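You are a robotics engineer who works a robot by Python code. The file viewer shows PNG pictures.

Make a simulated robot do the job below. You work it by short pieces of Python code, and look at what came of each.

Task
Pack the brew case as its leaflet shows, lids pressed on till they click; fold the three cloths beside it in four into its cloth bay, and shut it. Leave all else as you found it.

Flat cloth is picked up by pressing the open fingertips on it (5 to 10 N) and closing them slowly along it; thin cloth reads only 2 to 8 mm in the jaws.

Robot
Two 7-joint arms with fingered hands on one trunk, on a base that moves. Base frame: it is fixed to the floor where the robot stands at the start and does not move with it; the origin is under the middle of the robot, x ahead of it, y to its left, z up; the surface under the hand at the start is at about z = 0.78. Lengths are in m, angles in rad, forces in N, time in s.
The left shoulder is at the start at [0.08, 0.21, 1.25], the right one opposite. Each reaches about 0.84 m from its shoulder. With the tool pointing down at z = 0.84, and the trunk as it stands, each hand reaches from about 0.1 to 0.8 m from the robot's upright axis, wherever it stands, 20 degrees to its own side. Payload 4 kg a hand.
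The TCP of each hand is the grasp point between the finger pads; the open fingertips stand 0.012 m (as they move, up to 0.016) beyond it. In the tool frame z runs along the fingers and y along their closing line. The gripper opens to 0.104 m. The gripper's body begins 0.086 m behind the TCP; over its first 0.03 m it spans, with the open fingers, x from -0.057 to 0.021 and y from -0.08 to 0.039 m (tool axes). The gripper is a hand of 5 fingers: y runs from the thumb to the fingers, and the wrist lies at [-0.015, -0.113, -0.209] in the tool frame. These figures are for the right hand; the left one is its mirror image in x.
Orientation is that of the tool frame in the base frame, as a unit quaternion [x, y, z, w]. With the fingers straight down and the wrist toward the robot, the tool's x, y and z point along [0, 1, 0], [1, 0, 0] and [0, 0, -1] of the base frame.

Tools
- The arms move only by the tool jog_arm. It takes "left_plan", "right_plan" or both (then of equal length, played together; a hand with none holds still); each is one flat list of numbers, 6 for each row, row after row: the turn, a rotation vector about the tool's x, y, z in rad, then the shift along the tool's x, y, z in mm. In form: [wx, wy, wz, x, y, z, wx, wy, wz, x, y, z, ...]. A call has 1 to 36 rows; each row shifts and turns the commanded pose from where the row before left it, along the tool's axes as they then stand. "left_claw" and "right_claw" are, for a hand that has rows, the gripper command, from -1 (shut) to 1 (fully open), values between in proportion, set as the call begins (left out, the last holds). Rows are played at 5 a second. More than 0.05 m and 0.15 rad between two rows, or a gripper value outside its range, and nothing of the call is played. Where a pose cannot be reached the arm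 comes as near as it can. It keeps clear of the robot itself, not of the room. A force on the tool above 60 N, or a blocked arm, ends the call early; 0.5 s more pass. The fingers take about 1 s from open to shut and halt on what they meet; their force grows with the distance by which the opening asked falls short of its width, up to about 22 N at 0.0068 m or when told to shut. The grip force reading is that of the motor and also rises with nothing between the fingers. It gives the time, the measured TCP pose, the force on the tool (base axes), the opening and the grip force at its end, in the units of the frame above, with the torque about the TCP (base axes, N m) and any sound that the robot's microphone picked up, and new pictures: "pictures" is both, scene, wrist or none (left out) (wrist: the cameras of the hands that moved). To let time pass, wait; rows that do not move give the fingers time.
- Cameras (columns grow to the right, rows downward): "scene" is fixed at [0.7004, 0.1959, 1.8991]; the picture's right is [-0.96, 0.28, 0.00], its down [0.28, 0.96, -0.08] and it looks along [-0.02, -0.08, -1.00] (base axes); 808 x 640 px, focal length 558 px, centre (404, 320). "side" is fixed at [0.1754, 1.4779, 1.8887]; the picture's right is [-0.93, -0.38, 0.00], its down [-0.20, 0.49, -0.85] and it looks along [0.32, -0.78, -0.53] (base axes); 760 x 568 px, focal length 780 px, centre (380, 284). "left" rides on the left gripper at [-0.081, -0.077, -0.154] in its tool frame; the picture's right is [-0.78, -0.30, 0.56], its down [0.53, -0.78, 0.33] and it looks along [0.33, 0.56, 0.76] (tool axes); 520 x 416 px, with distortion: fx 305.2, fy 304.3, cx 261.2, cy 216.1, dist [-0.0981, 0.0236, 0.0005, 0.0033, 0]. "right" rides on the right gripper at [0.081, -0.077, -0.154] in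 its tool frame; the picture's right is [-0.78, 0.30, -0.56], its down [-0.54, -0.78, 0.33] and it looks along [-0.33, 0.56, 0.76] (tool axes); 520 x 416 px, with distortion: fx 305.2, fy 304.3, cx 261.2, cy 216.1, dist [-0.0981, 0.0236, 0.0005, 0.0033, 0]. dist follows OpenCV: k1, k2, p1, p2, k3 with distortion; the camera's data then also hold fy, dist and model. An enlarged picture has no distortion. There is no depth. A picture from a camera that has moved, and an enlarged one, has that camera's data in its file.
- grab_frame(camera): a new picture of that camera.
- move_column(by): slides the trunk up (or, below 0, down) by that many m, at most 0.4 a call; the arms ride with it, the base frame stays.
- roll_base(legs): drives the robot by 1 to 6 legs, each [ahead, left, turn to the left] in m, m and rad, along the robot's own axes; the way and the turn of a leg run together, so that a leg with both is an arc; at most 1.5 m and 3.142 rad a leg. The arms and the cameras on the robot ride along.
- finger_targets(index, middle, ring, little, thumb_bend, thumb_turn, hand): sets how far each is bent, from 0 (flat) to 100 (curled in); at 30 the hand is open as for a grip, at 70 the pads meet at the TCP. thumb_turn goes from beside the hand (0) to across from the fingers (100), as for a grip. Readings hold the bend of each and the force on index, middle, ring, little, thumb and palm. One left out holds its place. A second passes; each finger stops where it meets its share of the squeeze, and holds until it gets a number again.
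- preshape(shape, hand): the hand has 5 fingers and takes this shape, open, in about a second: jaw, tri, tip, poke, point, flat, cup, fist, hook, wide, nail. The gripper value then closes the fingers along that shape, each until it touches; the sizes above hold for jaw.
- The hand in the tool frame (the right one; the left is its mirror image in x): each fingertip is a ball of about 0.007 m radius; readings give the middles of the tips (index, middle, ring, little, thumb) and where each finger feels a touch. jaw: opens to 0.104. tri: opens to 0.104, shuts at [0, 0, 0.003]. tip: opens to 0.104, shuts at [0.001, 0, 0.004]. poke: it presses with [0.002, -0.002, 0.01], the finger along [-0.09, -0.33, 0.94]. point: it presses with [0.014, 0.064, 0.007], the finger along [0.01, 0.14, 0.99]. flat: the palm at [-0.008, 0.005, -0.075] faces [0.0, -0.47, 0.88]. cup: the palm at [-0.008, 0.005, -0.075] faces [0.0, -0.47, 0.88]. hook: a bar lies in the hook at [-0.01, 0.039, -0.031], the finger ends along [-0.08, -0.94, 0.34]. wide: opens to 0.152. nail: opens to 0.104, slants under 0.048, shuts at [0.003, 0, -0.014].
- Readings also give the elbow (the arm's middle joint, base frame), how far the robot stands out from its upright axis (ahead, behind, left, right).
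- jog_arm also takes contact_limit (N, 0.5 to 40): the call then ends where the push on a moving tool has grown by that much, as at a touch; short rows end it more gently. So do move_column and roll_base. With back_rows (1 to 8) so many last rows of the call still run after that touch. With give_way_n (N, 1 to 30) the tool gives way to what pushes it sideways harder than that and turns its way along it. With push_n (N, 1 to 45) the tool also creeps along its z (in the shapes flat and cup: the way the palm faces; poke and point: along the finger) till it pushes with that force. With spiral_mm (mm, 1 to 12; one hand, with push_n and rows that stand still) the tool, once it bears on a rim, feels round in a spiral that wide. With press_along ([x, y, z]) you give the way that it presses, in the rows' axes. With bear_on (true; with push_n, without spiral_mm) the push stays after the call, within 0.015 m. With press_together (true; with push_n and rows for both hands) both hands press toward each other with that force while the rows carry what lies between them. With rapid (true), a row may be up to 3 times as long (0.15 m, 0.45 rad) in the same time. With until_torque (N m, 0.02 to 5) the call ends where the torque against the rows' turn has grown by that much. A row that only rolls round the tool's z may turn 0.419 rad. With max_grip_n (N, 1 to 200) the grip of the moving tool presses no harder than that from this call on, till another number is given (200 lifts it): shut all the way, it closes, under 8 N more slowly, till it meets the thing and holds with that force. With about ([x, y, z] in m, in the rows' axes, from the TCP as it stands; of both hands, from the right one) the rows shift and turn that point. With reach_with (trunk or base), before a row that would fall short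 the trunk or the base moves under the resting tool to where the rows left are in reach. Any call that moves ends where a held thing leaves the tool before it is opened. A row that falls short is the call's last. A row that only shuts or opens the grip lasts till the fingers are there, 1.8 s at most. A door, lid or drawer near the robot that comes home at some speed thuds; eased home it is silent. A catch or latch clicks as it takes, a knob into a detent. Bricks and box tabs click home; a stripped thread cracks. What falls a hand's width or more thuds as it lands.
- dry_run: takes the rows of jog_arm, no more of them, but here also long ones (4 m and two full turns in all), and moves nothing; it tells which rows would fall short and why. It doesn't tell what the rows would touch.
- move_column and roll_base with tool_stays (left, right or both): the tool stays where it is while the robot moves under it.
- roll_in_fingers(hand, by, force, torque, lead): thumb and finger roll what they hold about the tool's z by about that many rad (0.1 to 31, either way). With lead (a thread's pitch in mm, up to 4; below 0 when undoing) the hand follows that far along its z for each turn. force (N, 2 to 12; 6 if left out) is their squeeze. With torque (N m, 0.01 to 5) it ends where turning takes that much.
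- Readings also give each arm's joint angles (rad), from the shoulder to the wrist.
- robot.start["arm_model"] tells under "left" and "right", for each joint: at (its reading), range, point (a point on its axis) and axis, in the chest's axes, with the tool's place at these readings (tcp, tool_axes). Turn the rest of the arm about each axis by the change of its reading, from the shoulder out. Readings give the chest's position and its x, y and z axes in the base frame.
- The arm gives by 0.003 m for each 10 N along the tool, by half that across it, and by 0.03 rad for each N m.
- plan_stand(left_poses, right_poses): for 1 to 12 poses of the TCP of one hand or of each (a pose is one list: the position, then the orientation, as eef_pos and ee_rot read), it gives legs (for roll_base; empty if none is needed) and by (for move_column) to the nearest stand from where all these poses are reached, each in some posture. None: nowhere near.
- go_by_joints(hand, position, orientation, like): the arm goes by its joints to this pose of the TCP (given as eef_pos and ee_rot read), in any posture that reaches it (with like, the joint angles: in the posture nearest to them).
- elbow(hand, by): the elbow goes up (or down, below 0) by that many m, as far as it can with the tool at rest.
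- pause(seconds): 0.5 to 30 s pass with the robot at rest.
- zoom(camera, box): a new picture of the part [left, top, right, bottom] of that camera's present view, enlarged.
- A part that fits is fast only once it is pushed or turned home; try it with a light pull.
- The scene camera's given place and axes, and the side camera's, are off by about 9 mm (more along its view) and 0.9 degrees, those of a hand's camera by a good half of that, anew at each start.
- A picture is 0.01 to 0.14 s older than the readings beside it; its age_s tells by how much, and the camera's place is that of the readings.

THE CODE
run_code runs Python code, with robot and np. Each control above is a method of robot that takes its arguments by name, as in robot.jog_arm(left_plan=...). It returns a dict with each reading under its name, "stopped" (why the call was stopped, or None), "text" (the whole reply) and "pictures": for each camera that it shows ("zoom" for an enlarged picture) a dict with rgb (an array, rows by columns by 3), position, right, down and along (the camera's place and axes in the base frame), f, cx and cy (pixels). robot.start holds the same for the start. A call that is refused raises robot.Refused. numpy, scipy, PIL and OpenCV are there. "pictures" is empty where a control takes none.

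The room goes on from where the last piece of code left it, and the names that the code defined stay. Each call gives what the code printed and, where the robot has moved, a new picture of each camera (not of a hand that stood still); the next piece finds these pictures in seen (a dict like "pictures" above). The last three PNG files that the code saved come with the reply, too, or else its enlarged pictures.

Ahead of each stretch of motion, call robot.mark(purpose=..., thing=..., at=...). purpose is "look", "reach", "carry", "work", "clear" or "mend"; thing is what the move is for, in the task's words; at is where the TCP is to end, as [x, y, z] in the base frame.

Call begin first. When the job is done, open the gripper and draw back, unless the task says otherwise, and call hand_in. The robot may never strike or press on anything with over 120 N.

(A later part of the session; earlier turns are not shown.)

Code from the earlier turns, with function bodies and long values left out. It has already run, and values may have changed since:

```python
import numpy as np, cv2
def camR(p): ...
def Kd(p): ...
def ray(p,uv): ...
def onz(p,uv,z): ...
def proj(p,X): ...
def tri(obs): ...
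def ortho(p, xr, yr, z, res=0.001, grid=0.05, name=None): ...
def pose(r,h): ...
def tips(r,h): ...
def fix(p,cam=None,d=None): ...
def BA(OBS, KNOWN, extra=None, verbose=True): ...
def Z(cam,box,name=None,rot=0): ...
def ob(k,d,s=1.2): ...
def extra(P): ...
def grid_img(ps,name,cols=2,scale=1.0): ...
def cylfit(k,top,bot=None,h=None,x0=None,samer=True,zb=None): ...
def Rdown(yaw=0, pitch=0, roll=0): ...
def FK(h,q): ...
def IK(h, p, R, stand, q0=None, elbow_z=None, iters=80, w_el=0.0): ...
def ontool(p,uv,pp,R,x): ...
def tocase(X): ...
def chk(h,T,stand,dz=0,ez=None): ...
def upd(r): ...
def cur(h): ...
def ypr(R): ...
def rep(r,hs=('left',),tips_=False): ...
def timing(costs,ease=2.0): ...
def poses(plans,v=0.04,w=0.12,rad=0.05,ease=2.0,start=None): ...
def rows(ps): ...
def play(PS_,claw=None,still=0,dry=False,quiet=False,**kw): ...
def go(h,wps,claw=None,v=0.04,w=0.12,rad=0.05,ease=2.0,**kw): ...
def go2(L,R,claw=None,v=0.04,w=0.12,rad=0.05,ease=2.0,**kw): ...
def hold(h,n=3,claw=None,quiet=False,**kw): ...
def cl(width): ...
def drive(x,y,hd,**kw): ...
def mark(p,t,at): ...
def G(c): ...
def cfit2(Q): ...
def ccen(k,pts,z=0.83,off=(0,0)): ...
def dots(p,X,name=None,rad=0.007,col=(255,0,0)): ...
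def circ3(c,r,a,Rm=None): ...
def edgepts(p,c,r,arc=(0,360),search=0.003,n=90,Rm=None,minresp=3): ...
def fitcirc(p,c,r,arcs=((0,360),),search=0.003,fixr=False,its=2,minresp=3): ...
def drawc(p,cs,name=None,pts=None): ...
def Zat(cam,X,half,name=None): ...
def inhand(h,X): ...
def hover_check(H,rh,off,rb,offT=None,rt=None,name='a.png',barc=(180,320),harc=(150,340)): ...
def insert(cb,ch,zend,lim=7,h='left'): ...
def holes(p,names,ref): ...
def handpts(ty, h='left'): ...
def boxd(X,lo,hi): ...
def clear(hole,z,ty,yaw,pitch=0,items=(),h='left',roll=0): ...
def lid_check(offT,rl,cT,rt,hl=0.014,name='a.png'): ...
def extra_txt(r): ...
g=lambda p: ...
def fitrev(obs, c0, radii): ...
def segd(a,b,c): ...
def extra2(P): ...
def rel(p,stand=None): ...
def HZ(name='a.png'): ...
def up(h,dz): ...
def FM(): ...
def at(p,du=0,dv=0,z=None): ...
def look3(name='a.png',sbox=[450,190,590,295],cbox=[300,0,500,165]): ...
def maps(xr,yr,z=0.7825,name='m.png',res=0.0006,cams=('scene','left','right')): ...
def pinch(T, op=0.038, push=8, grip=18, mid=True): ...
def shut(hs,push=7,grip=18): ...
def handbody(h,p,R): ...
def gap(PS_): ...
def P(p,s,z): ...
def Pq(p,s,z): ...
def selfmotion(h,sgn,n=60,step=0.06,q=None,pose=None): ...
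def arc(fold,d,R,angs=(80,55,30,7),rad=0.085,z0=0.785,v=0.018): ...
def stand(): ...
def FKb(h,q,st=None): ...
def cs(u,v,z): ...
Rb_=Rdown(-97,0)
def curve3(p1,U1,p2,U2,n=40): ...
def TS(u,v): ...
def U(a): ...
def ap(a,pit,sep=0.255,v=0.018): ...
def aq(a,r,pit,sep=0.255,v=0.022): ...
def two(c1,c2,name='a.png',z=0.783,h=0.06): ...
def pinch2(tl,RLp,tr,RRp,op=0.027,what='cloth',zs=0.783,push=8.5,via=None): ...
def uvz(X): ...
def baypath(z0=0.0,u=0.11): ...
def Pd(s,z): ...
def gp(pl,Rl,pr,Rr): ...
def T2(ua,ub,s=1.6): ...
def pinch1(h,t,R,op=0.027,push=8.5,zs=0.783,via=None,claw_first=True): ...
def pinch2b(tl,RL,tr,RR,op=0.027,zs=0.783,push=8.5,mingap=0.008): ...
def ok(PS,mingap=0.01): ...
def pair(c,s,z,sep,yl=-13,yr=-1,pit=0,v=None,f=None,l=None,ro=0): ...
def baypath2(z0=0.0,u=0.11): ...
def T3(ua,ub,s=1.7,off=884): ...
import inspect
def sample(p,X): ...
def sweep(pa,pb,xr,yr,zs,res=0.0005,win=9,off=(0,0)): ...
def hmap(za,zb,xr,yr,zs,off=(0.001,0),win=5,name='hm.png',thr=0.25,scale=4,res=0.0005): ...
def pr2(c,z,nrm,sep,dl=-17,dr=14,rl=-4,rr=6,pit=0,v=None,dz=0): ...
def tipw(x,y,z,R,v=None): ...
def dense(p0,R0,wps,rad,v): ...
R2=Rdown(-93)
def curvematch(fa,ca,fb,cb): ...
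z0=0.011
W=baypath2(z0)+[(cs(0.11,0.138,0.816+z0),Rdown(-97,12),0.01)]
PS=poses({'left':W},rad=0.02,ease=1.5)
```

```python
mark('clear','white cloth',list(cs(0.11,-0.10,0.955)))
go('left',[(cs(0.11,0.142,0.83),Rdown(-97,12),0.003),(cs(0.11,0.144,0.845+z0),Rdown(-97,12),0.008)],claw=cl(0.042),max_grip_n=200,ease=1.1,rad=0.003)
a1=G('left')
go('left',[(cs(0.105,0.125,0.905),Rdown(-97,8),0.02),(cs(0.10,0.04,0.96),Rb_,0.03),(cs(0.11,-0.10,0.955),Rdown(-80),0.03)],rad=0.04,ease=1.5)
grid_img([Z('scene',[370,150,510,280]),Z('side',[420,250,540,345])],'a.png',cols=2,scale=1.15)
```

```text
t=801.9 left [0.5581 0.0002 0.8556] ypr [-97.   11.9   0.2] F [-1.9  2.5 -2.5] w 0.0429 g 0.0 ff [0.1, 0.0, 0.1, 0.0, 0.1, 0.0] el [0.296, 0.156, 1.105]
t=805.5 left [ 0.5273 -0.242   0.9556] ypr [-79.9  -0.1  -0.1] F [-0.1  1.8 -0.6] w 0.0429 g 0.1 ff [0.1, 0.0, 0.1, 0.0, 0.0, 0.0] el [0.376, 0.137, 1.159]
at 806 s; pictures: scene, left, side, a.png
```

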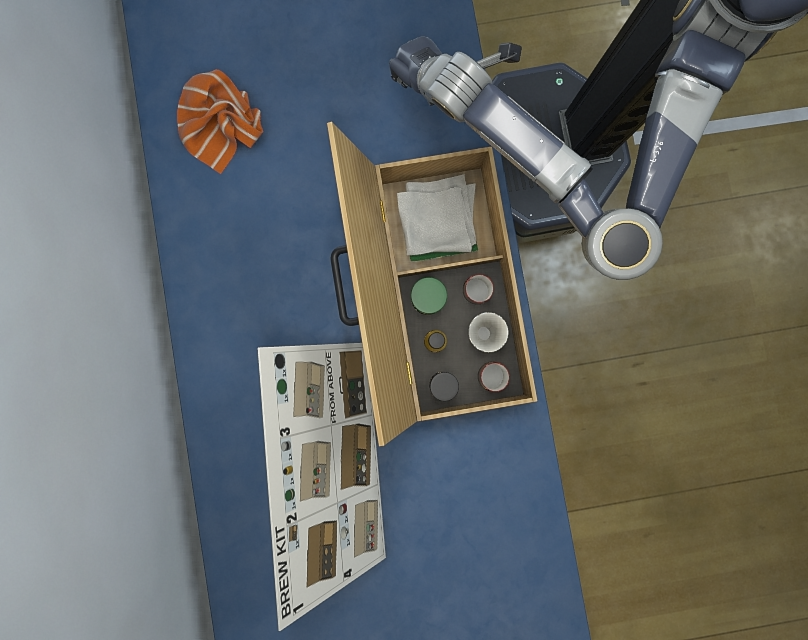

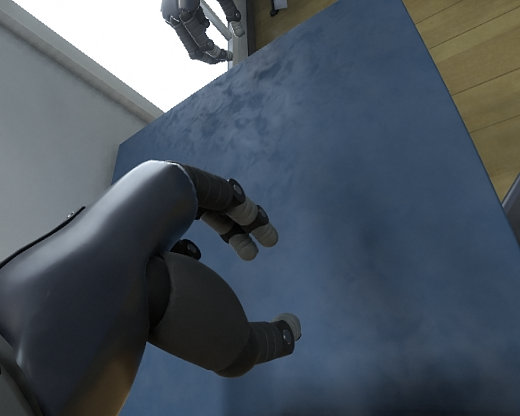

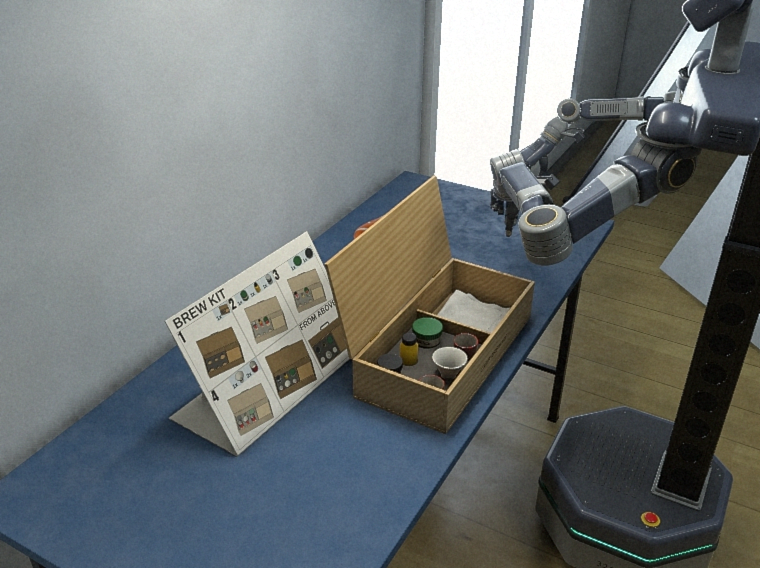

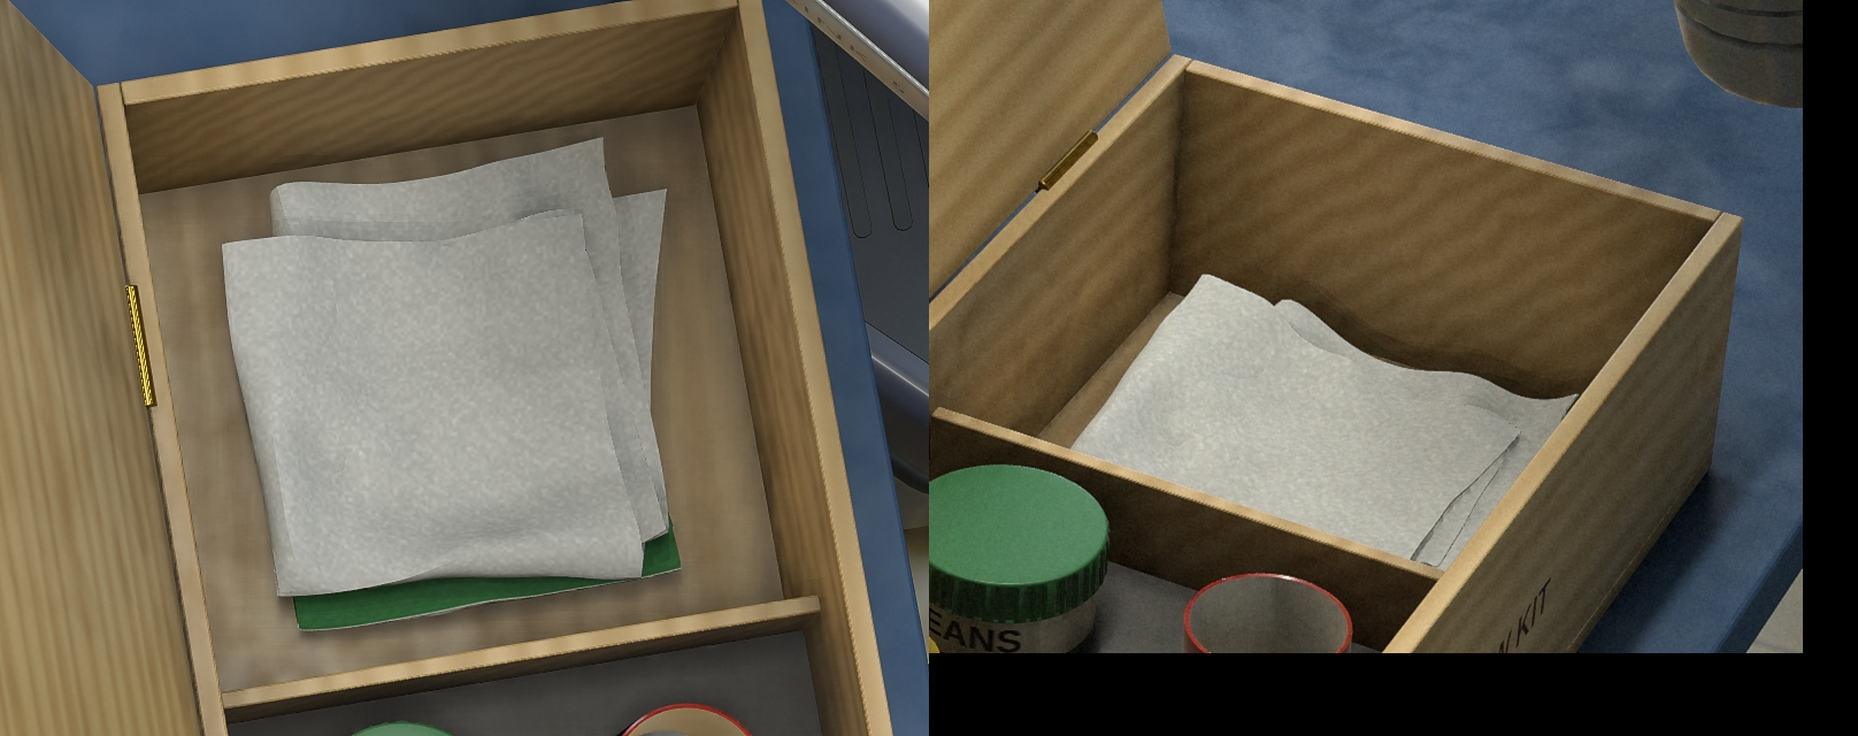

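```python
a=Z('scene',[165,60,275,180]); ortho(fix(a),(0.82,1.04),(-0.52,-0.26),0.783,0.00022,0.02,'b.png')
b=G('right'); print(proj(fix(b),np.array([[0.93,-0.4,0.79]])))
b=Zat('right',[0.93,-0.4,0.79],0.13); grid_img([a,b],'a.png',scale=1.2)
```

```text
[[343.8217  98.4019]]
at 806 s; pictures: b.png, a.png
```

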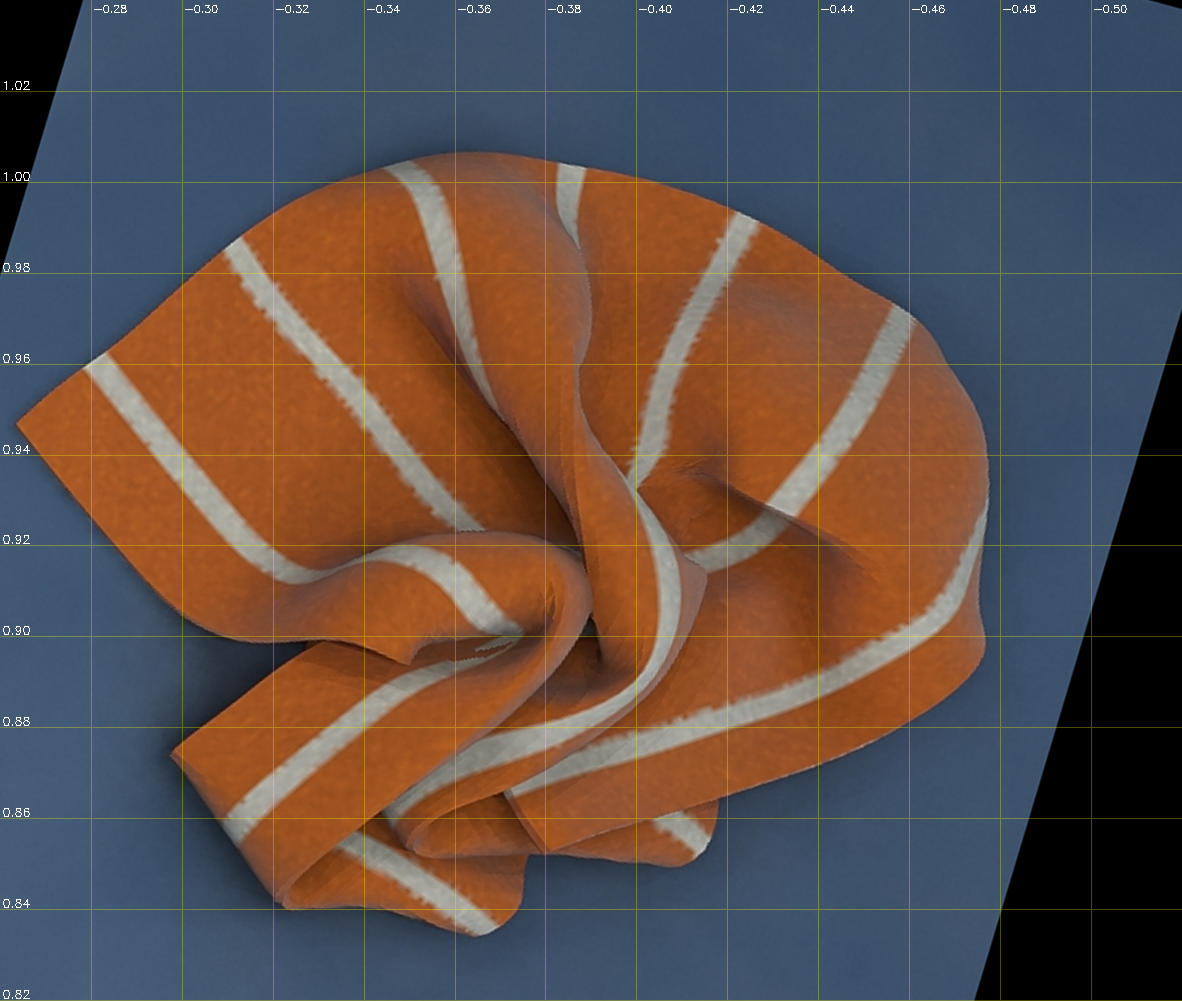

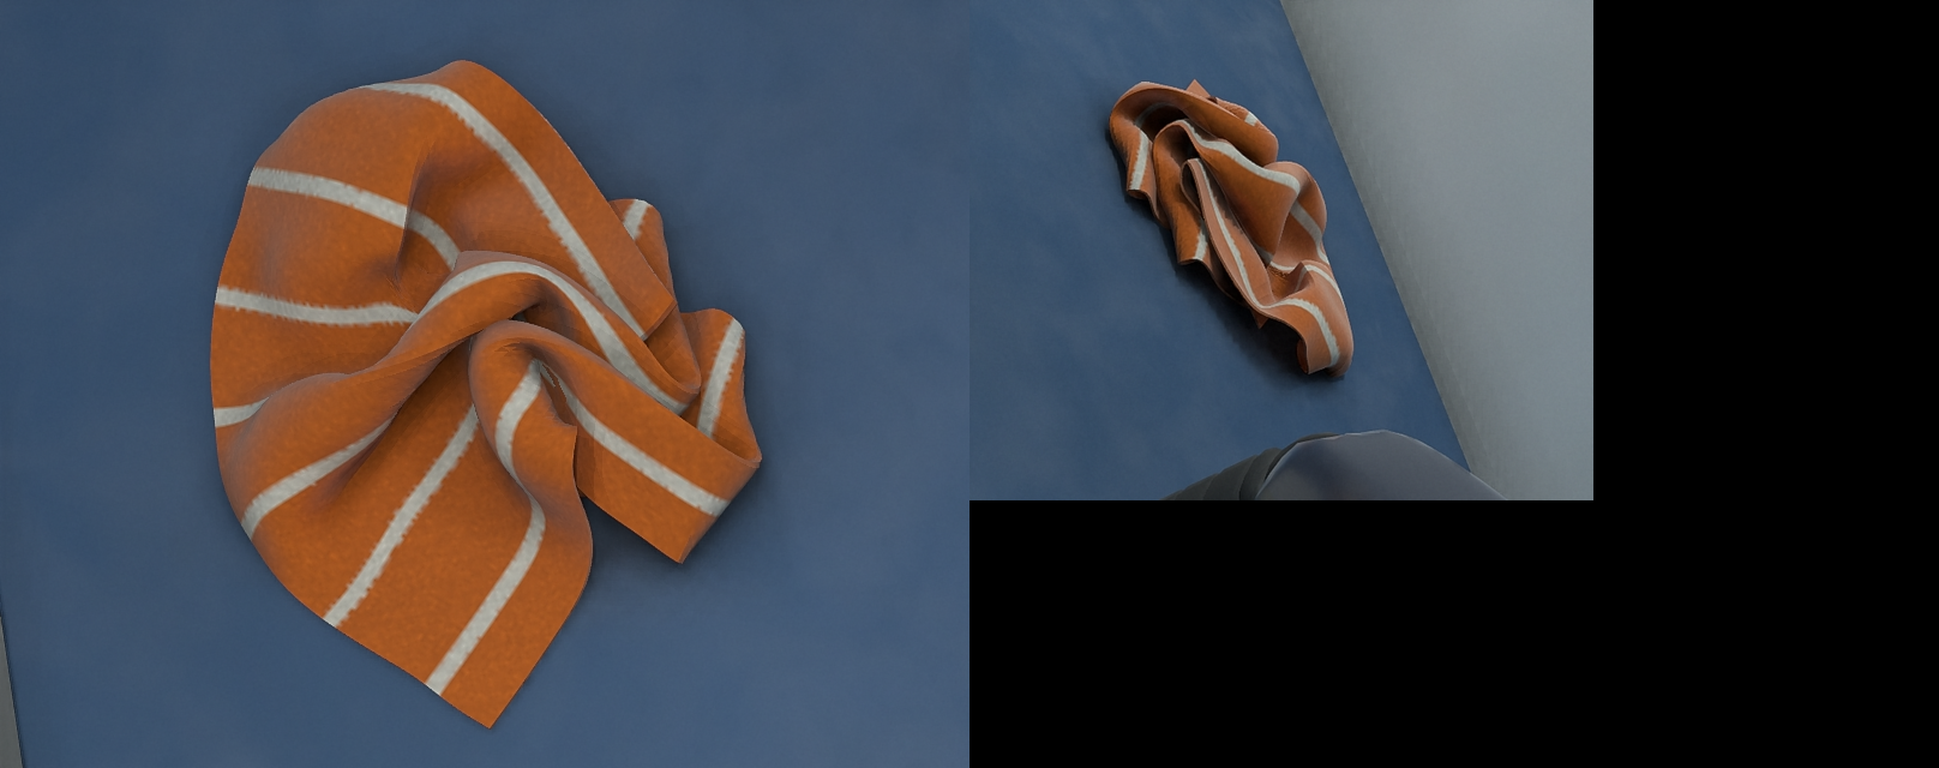

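```python
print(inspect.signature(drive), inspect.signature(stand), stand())
PS=poses({'left':[([0.47,-0.275,0.93],Rdown(-5),0.03)],'right':[([0.66,-0.47,0.89],Rdown(-20),0.035)]},w=0.14,ease=1.5)
print(ok(PS))
q=lambda p,R: list(p)+list(R.as_quat())
r=robot.plan_stand(right_poses=[q([0.862,-0.39,0.80],Rdown(-55)),q([0.60,-0.60,0.85],Rdown(0))])
print(r['text'][:400])
```

```text
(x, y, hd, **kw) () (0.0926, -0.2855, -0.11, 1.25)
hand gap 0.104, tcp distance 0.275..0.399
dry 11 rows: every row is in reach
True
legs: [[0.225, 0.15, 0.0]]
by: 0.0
at 806 s; pictures: scene, side
```

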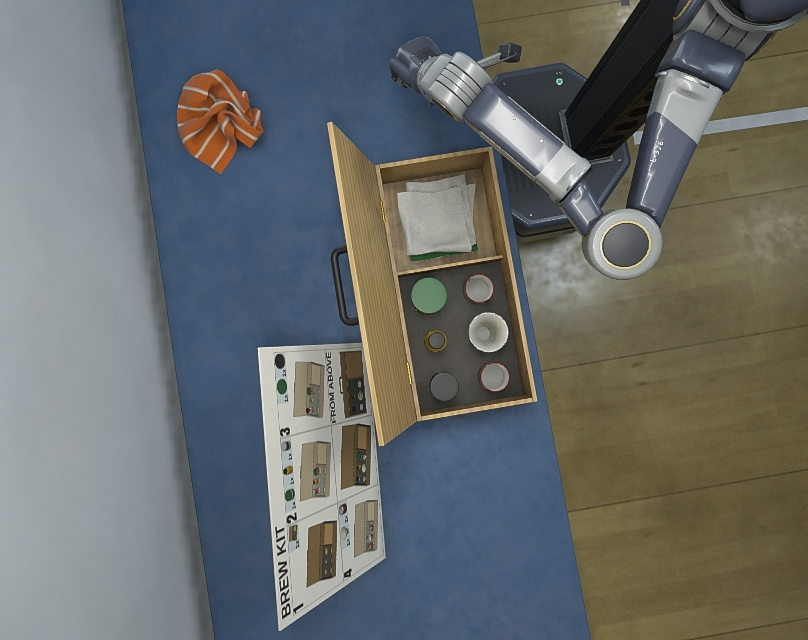

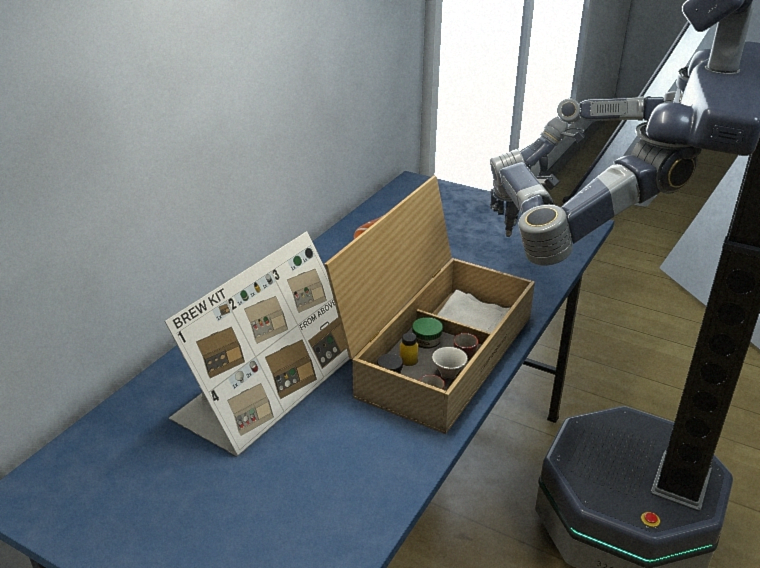

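```python
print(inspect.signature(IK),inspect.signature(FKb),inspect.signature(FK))
for yaw in (-55,-40,-25,-10,15):
  for pit in (0,15):
    r=robot.plan_stand(right_poses=[q([0.862,-0.39,0.80],Rdown(yaw,pit))])
    print(yaw,pit,r['text'].replace('\n',' ')[:100])
am=robot.start['arm_model']['right']; print(am if len(str(am))<1800 else str(am)[:1800])
```

```text
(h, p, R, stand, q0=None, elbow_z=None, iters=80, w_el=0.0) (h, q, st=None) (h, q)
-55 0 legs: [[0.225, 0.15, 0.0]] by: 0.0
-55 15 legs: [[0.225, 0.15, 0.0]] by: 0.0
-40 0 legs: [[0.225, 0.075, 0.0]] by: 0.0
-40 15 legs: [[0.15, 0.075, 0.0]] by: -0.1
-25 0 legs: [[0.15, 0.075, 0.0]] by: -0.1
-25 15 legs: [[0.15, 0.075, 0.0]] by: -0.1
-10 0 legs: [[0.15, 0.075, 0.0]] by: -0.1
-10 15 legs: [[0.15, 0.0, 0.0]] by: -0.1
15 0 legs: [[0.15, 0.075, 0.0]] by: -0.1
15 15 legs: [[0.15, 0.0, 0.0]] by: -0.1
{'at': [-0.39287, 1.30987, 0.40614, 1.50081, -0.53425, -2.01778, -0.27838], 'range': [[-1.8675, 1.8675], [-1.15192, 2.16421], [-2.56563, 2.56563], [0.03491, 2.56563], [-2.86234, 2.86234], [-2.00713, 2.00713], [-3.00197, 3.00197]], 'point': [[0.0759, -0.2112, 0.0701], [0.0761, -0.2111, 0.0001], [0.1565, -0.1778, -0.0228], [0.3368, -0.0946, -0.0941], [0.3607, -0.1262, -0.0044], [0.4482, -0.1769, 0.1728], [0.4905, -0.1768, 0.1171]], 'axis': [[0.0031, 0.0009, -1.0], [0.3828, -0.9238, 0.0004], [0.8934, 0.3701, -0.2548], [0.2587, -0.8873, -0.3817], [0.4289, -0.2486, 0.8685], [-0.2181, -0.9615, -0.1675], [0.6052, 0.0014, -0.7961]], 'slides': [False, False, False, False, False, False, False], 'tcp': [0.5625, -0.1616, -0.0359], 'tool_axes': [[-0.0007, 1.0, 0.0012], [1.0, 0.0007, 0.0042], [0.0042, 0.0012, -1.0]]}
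at 806 s; pictures: scene, side
```

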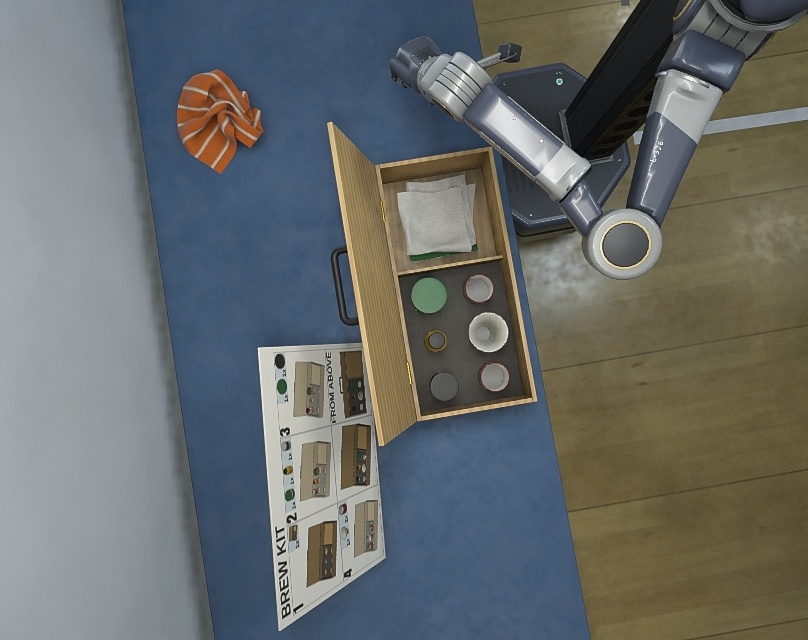

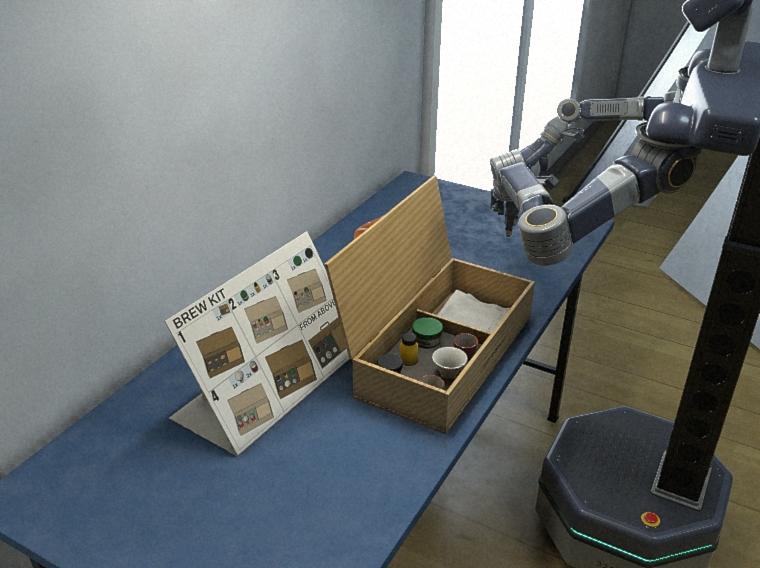

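```python
print(IK('right',np.array([0.862,-0.39,0.80]),Rdown(-40),(0.26,-0.27,-0.05,1.25)))
for st in [(0.24,-0.29,-0.11,1.25),(0.27,-0.29,-0.11,1.25),(0.25,-0.27,0.0,1.25),(0.27,-0.27,0.0,1.25),(0.26,-0.30,0.1,1.25)]:
    out=[]
    for yaw in (-70,-55,-40,-25,0):
        r=IK('right',np.array([0.862,-0.39,0.80]),Rdown(yaw),st)
        out.append(r)
    print(st,[ (np.round(o[1],3) if np.size(o[1])<3 else '', np.round(o[0][3],2)) for o in out])
```

```text
{'q': array([-0.64  ,  0.6923,  0.5364,  0.8833, -0.8736, -1.1251,  1.0224]), 'err': np.float64(7.775771487668741e-08), 'rerr': np.float64(1.8417775431434886e-07), 'sh': array([ 0.3254, -0.4846,  1.2501]), 'el': array([ 0.4687, -0.3768,  1.0087]), 'wr': array([ 0.7655, -0.3285,  1.0092])}
Traceback (most recent call last):
  File "code294", line 7, in <module>
    print(st,[ (np.round(o[1],3) if np.size(o[1])<3 else '', np.round(o[0][3],2)) for o in out])
                                            ~^^^
KeyError: 1
at 806 s; pictures: none, as the robot has not moved
```

```python
for st in [(0.24,-0.29,-0.11,1.25),(0.27,-0.29,-0.11,1.25),(0.25,-0.27,0.0,1.25),(0.27,-0.27,0.0,1.25),(0.26,-0.30,0.1,1.25)]:
    print(st,[ (yaw,round(float(o['err']+o['rerr']*0.1),3),round(float(o['q'][3]),2),round(float(np.linalg.norm(o['wr']-o['sh'])),3)) for yaw in (-70,-55,-40,-25,0) for o in [IK('right',np.array([0.862,-0.39,0.80]),Rdown(yaw),st)]])
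```

```text
(0.24, -0.29, -0.11, 1.25) [(-70, 0.01, 0.05, 0.599), (-55, 0.0, 0.35, 0.584), (-40, 0.0, 0.61, 0.56), (-25, 0.0, 0.77, 0.542), (0, 0.0, 0.88, 0.526)]
(0.27, -0.29, -0.11, 1.25) [(-70, 0.0, 0.32, 0.586), (-55, 0.0, 0.62, 0.559), (-40, 0.0, 0.81, 0.535), (-25, 0.0, 0.94, 0.516), (0, 0.0, 1.04, 0.5)]
(0.25, -0.27, 0.0, 1.25) [(-70, 0.0, 0.48, 0.573), (-55, 0.0, 0.72, 0.547), (-40, 0.0, 0.89, 0.524), (-25, 0.0, 1.01, 0.506), (0, 0.0, 1.09, 0.492)]
(0.27, -0.27, 0.0, 1.25) [(-70, 0.0, 0.65, 0.556), (-55, 0.0, 0.85, 0.53), (-40, 0.0, 1.0, 0.507), (-25, 0.0, 1.11, 0.489), (0, 0.0, 1.19, 0.475)]
(0.26, -0.3, 0.1, 1.25) [(-70, 0.0, 0.65, 0.555), (-55, 0.0, 0.86, 0.529), (-40, 0.0, 1.01, 0.505), (-25, 0.0, 1.12, 0.486), (0, 0.0, 1.21, 0.47)]
at 806 s; pictures: none, as the robot has not moved
```

```python
mark('reach','orange cloth',[0.80,-0.48,0.89])
PS=poses({'left':[([0.44,-0.335,0.93],Rdown(-20),0.035)],'right':[([0.595,-0.55,0.89],Rdown(-25),0.035)]},w=0.14,ease=1.5)
if ok(PS):
    play(PS,claw={'left':cl(0.032),'right':cl(0.04)},quiet=True)
    r=drive(0.26,-0.30,0.05); print(stand()); rep(r,['left','right'])
    a=Zat('right',[0.90,-0.39,0.80],0.115); b=Zat('left',[0.90,-0.39,0.80],0.115); grid_img([b,a],'a.png',scale=1.85)
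```

```text
hand gap 0.095, tcp distance 0.268..0.399
dry 11 rows: every row is in reach
base [0.2653, -0.3052, 0.048] None
(0.2653, -0.3052, 0.048, 1.25)
t=810.4 left [ 0.6127 -0.2964  0.9298] ypr [-11.2   0.   -0.3] F [ 1.   0.3 -0.5] w 0.0319 g 0.1 ff [0.0, 0.1, 0.0, 0.0, 0.0, 0.1] el [0.525, 0.027, 1.048]
t=810.4 right [ 0.7988 -0.4852  0.8905] ypr [-16.1  -0.    0. ] F [-1.   0.1 -0.2] w 0.04 g 0.0 ff [0.1, 0.0, 0.1, 0.0, 0.0, 0.0] el [0.5, -0.705, 1.075]
at 810 s; pictures: scene, right, left, side, a.png
```

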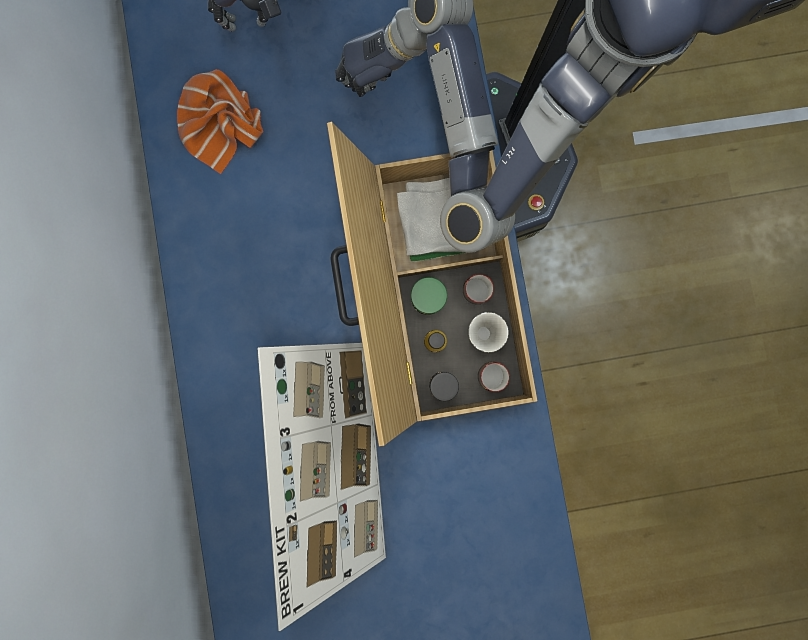

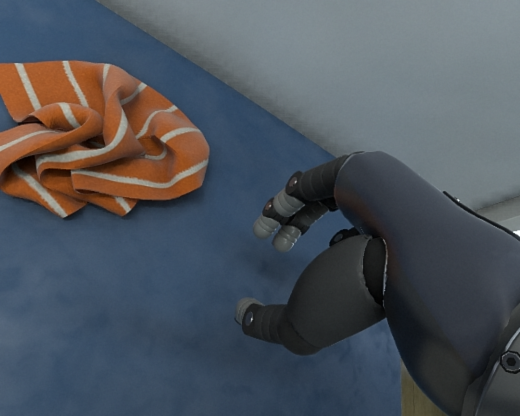

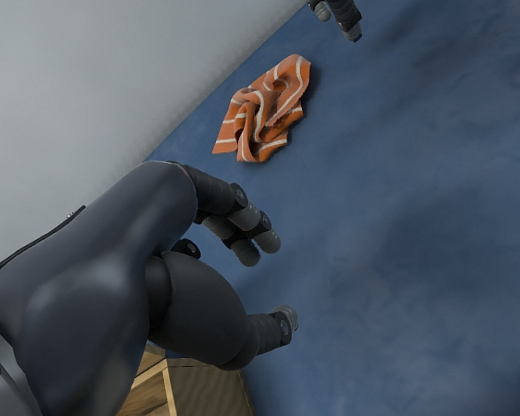

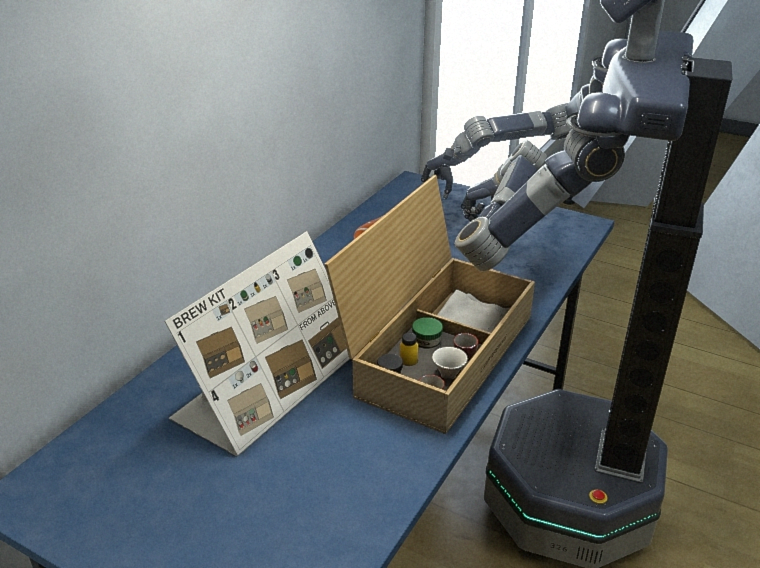

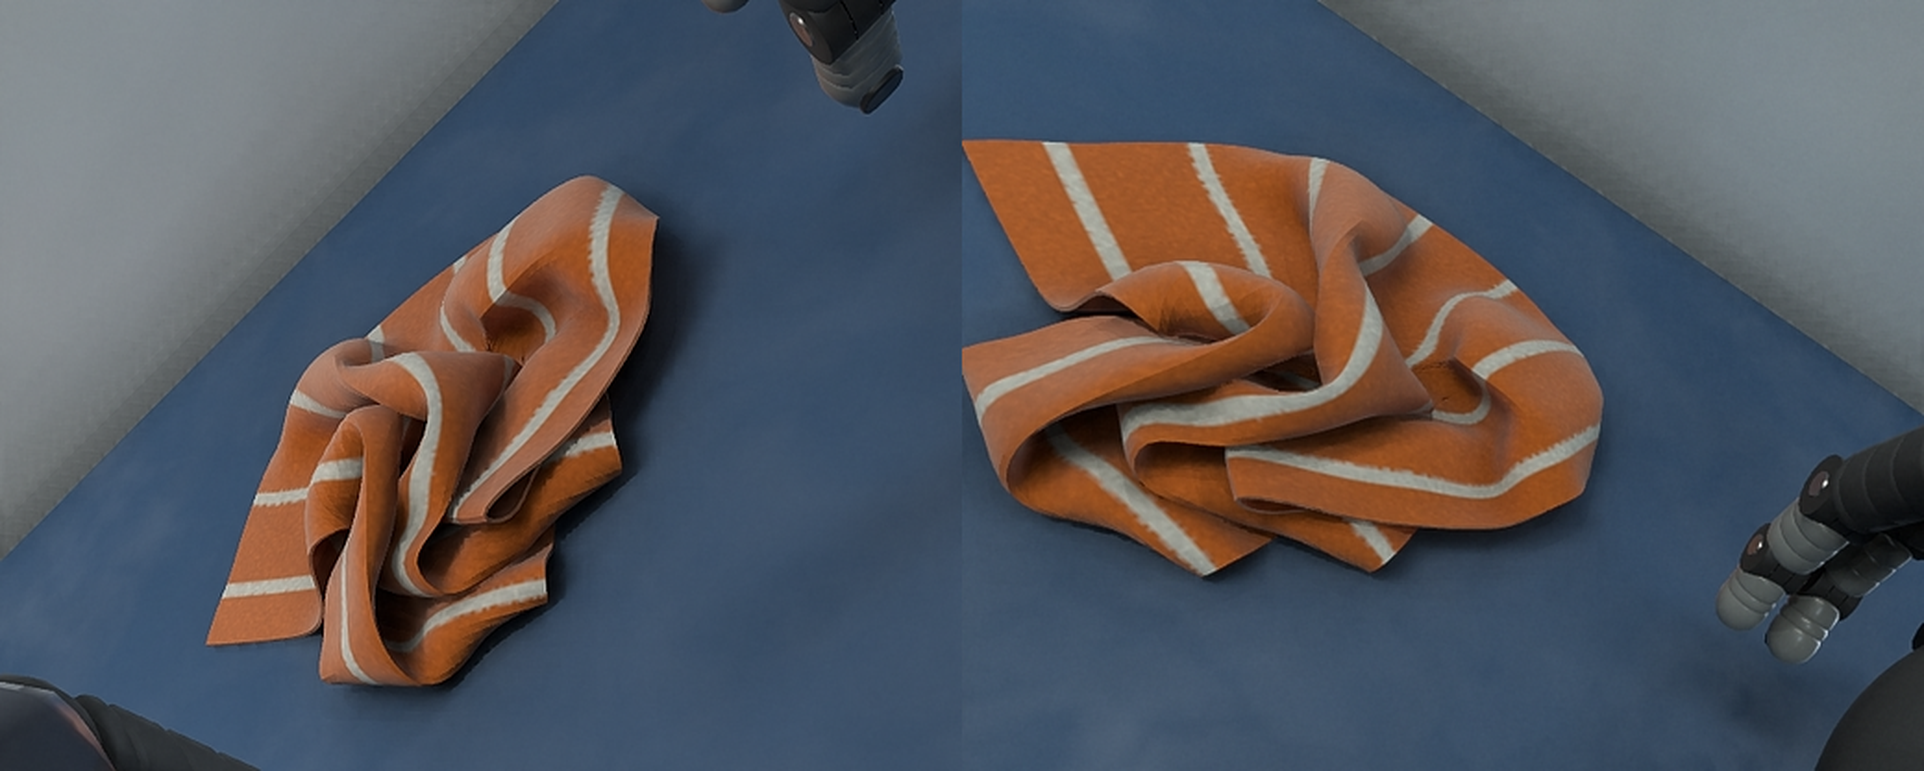

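```python
sc=fix(Z('scene',[165,60,275,180])); fa=fix(a); fb=fix(b)
def sp(x,y): return proj(sc,np.array([[x,y,0.783]]))[0]
ends=[((0.9615,-0.2812),(1055,143)),((0.987,-0.3113),(1197,144)),((1.0035,-0.348),(1320,159)),((1.0035,-0.386),(1425,220)),((0.9925,-0.4245),(1512,284)),((0.9725,-0.459),(1575,346)),((0.8355,-0.367),(1210,572)),((0.853,-0.414),(1386,562))]
for (x,y),(u,v) in ends: print(tri([(sc,sp(x,y)),(fa,np.array([u-962,v])/1.85)]))
a2=Z('right',[95,55,225,215]); a3=Z('right',[0,140,150,230]); s2=Z('scene',[170,62,235,125]); s3=Z('side',[345,205,395,245])
grid_img([a2,a3],'a.png',scale=1.85); grid_img([s2,s3],'b.png',scale=1.15)
```

```text
(array([ 0.9618, -0.2818,  0.7813]), [0.4714648096106381, 0.303573592503509])
(array([ 0.9876, -0.3123,  0.7809]), [0.08783433701671478, 0.04920888400363245])
(array([ 1.003 , -0.347 ,  0.7855]), [0.7327095938850595, 0.3696907088602875])
(array([ 1.004 , -0.387 ,  0.7808]), [0.3707066698694714, 0.17066965388225583])
(array([ 0.993 , -0.4255,  0.7812]), [0.08076293462372397, 0.035171322452237364])
(array([ 0.971 , -0.4555,  0.788 ]), [1.6206581235715771, 0.6963265131033256])
(array([ 0.8349, -0.3648,  0.7872]), [0.36967466470528726, 0.2724416003407901])
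(array([ 0.8514, -0.4088,  0.792 ]), [1.1977184643717198, 0.7486368617800564])
at 810 s; pictures: a.png, b.png
```

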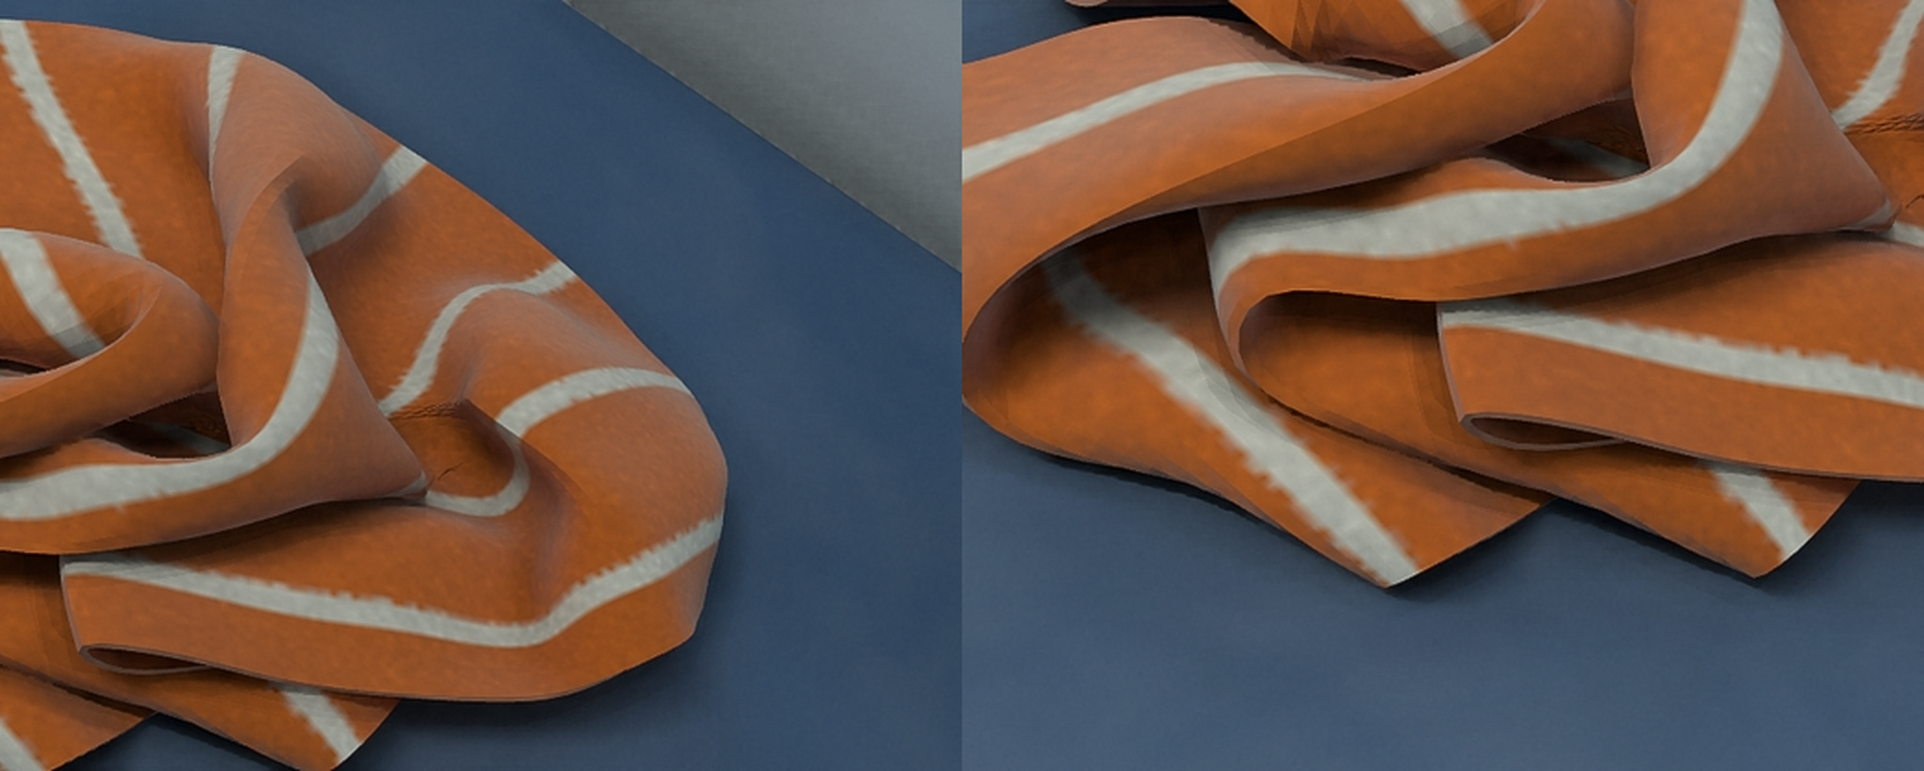

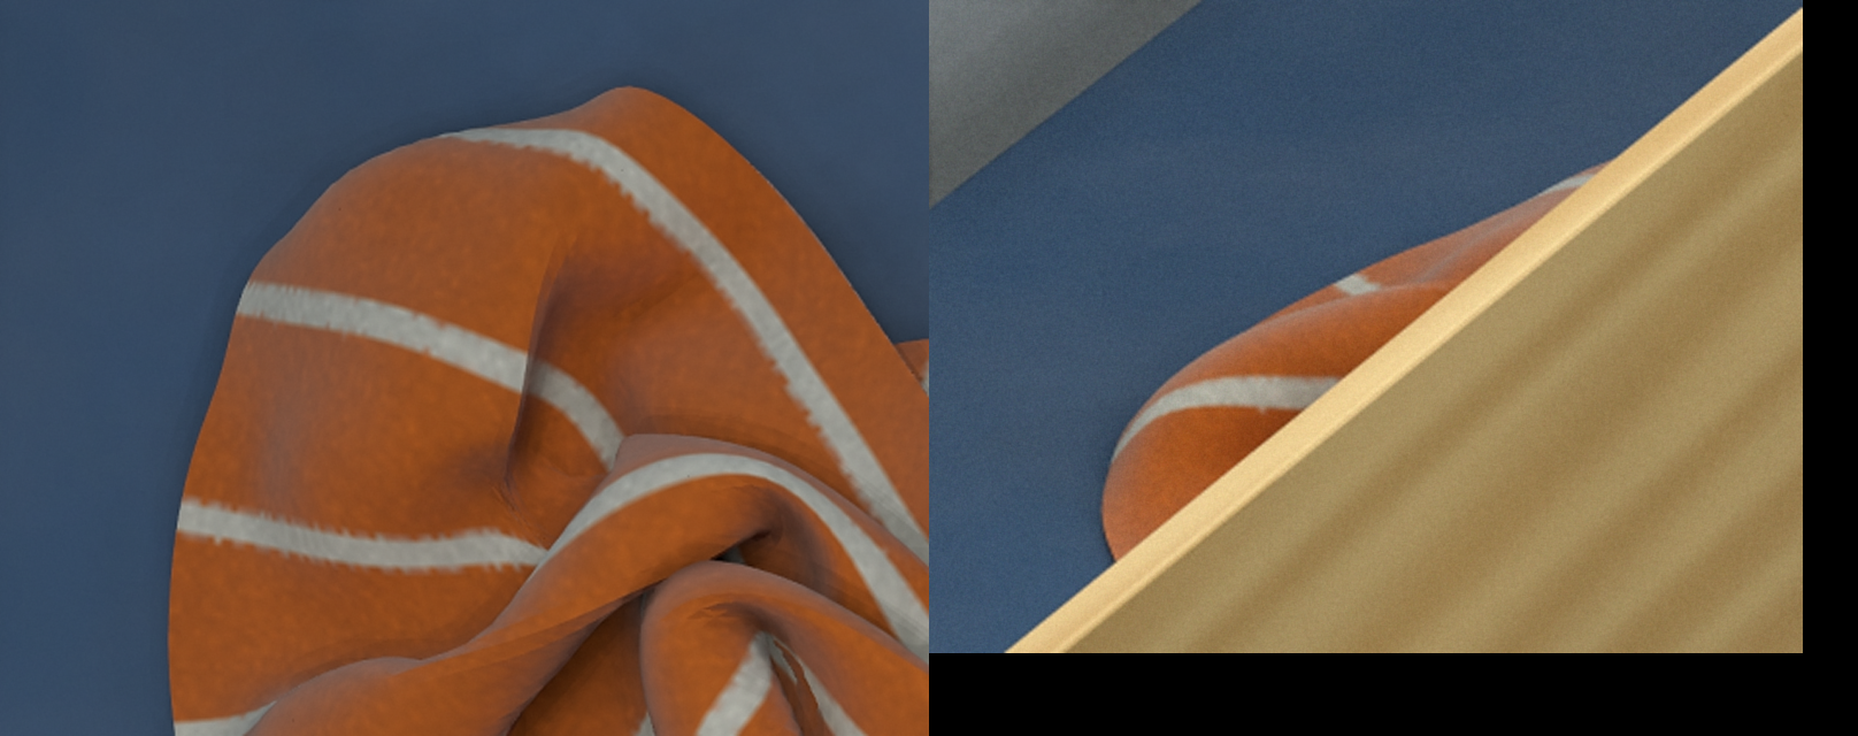

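```python
za=fix(Zat('right',[0.93,-0.44,0.795],0.07)); zb=fix(Zat('scene',[0.93,-0.44,0.795],0.07)); zc=fix(Zat('left',[0.93,-0.44,0.795],0.07))
zs=np.arange(0.776,0.83,0.0007)
for off in [(0,0),(0.001,0),(-0.001,0),(0,0.001),(0,-0.001)]:
    xs,ys,S=sweep(za,zb,(0.88,0.98),(-0.47,-0.41),zs,win=8,off=off); print(off,round(S.max(0).mean(),3))
_=hmap(za,zb,(0.86,1.01),(-0.49,-0.37),zs,scale=3.2,off=(0,0),win=7,thr=0.2)
grid_img([zc,Z('right',[150,100,225,215])],'a.png',scale=1.8)
```

```text
(0, 0) 0.537
(0.001, 0) 0.507
(-0.001, 0) 0.527
(0, 0.001) 0.508
(0, -0.001) 0.49
at 810 s; pictures: hm.png, a.png
```

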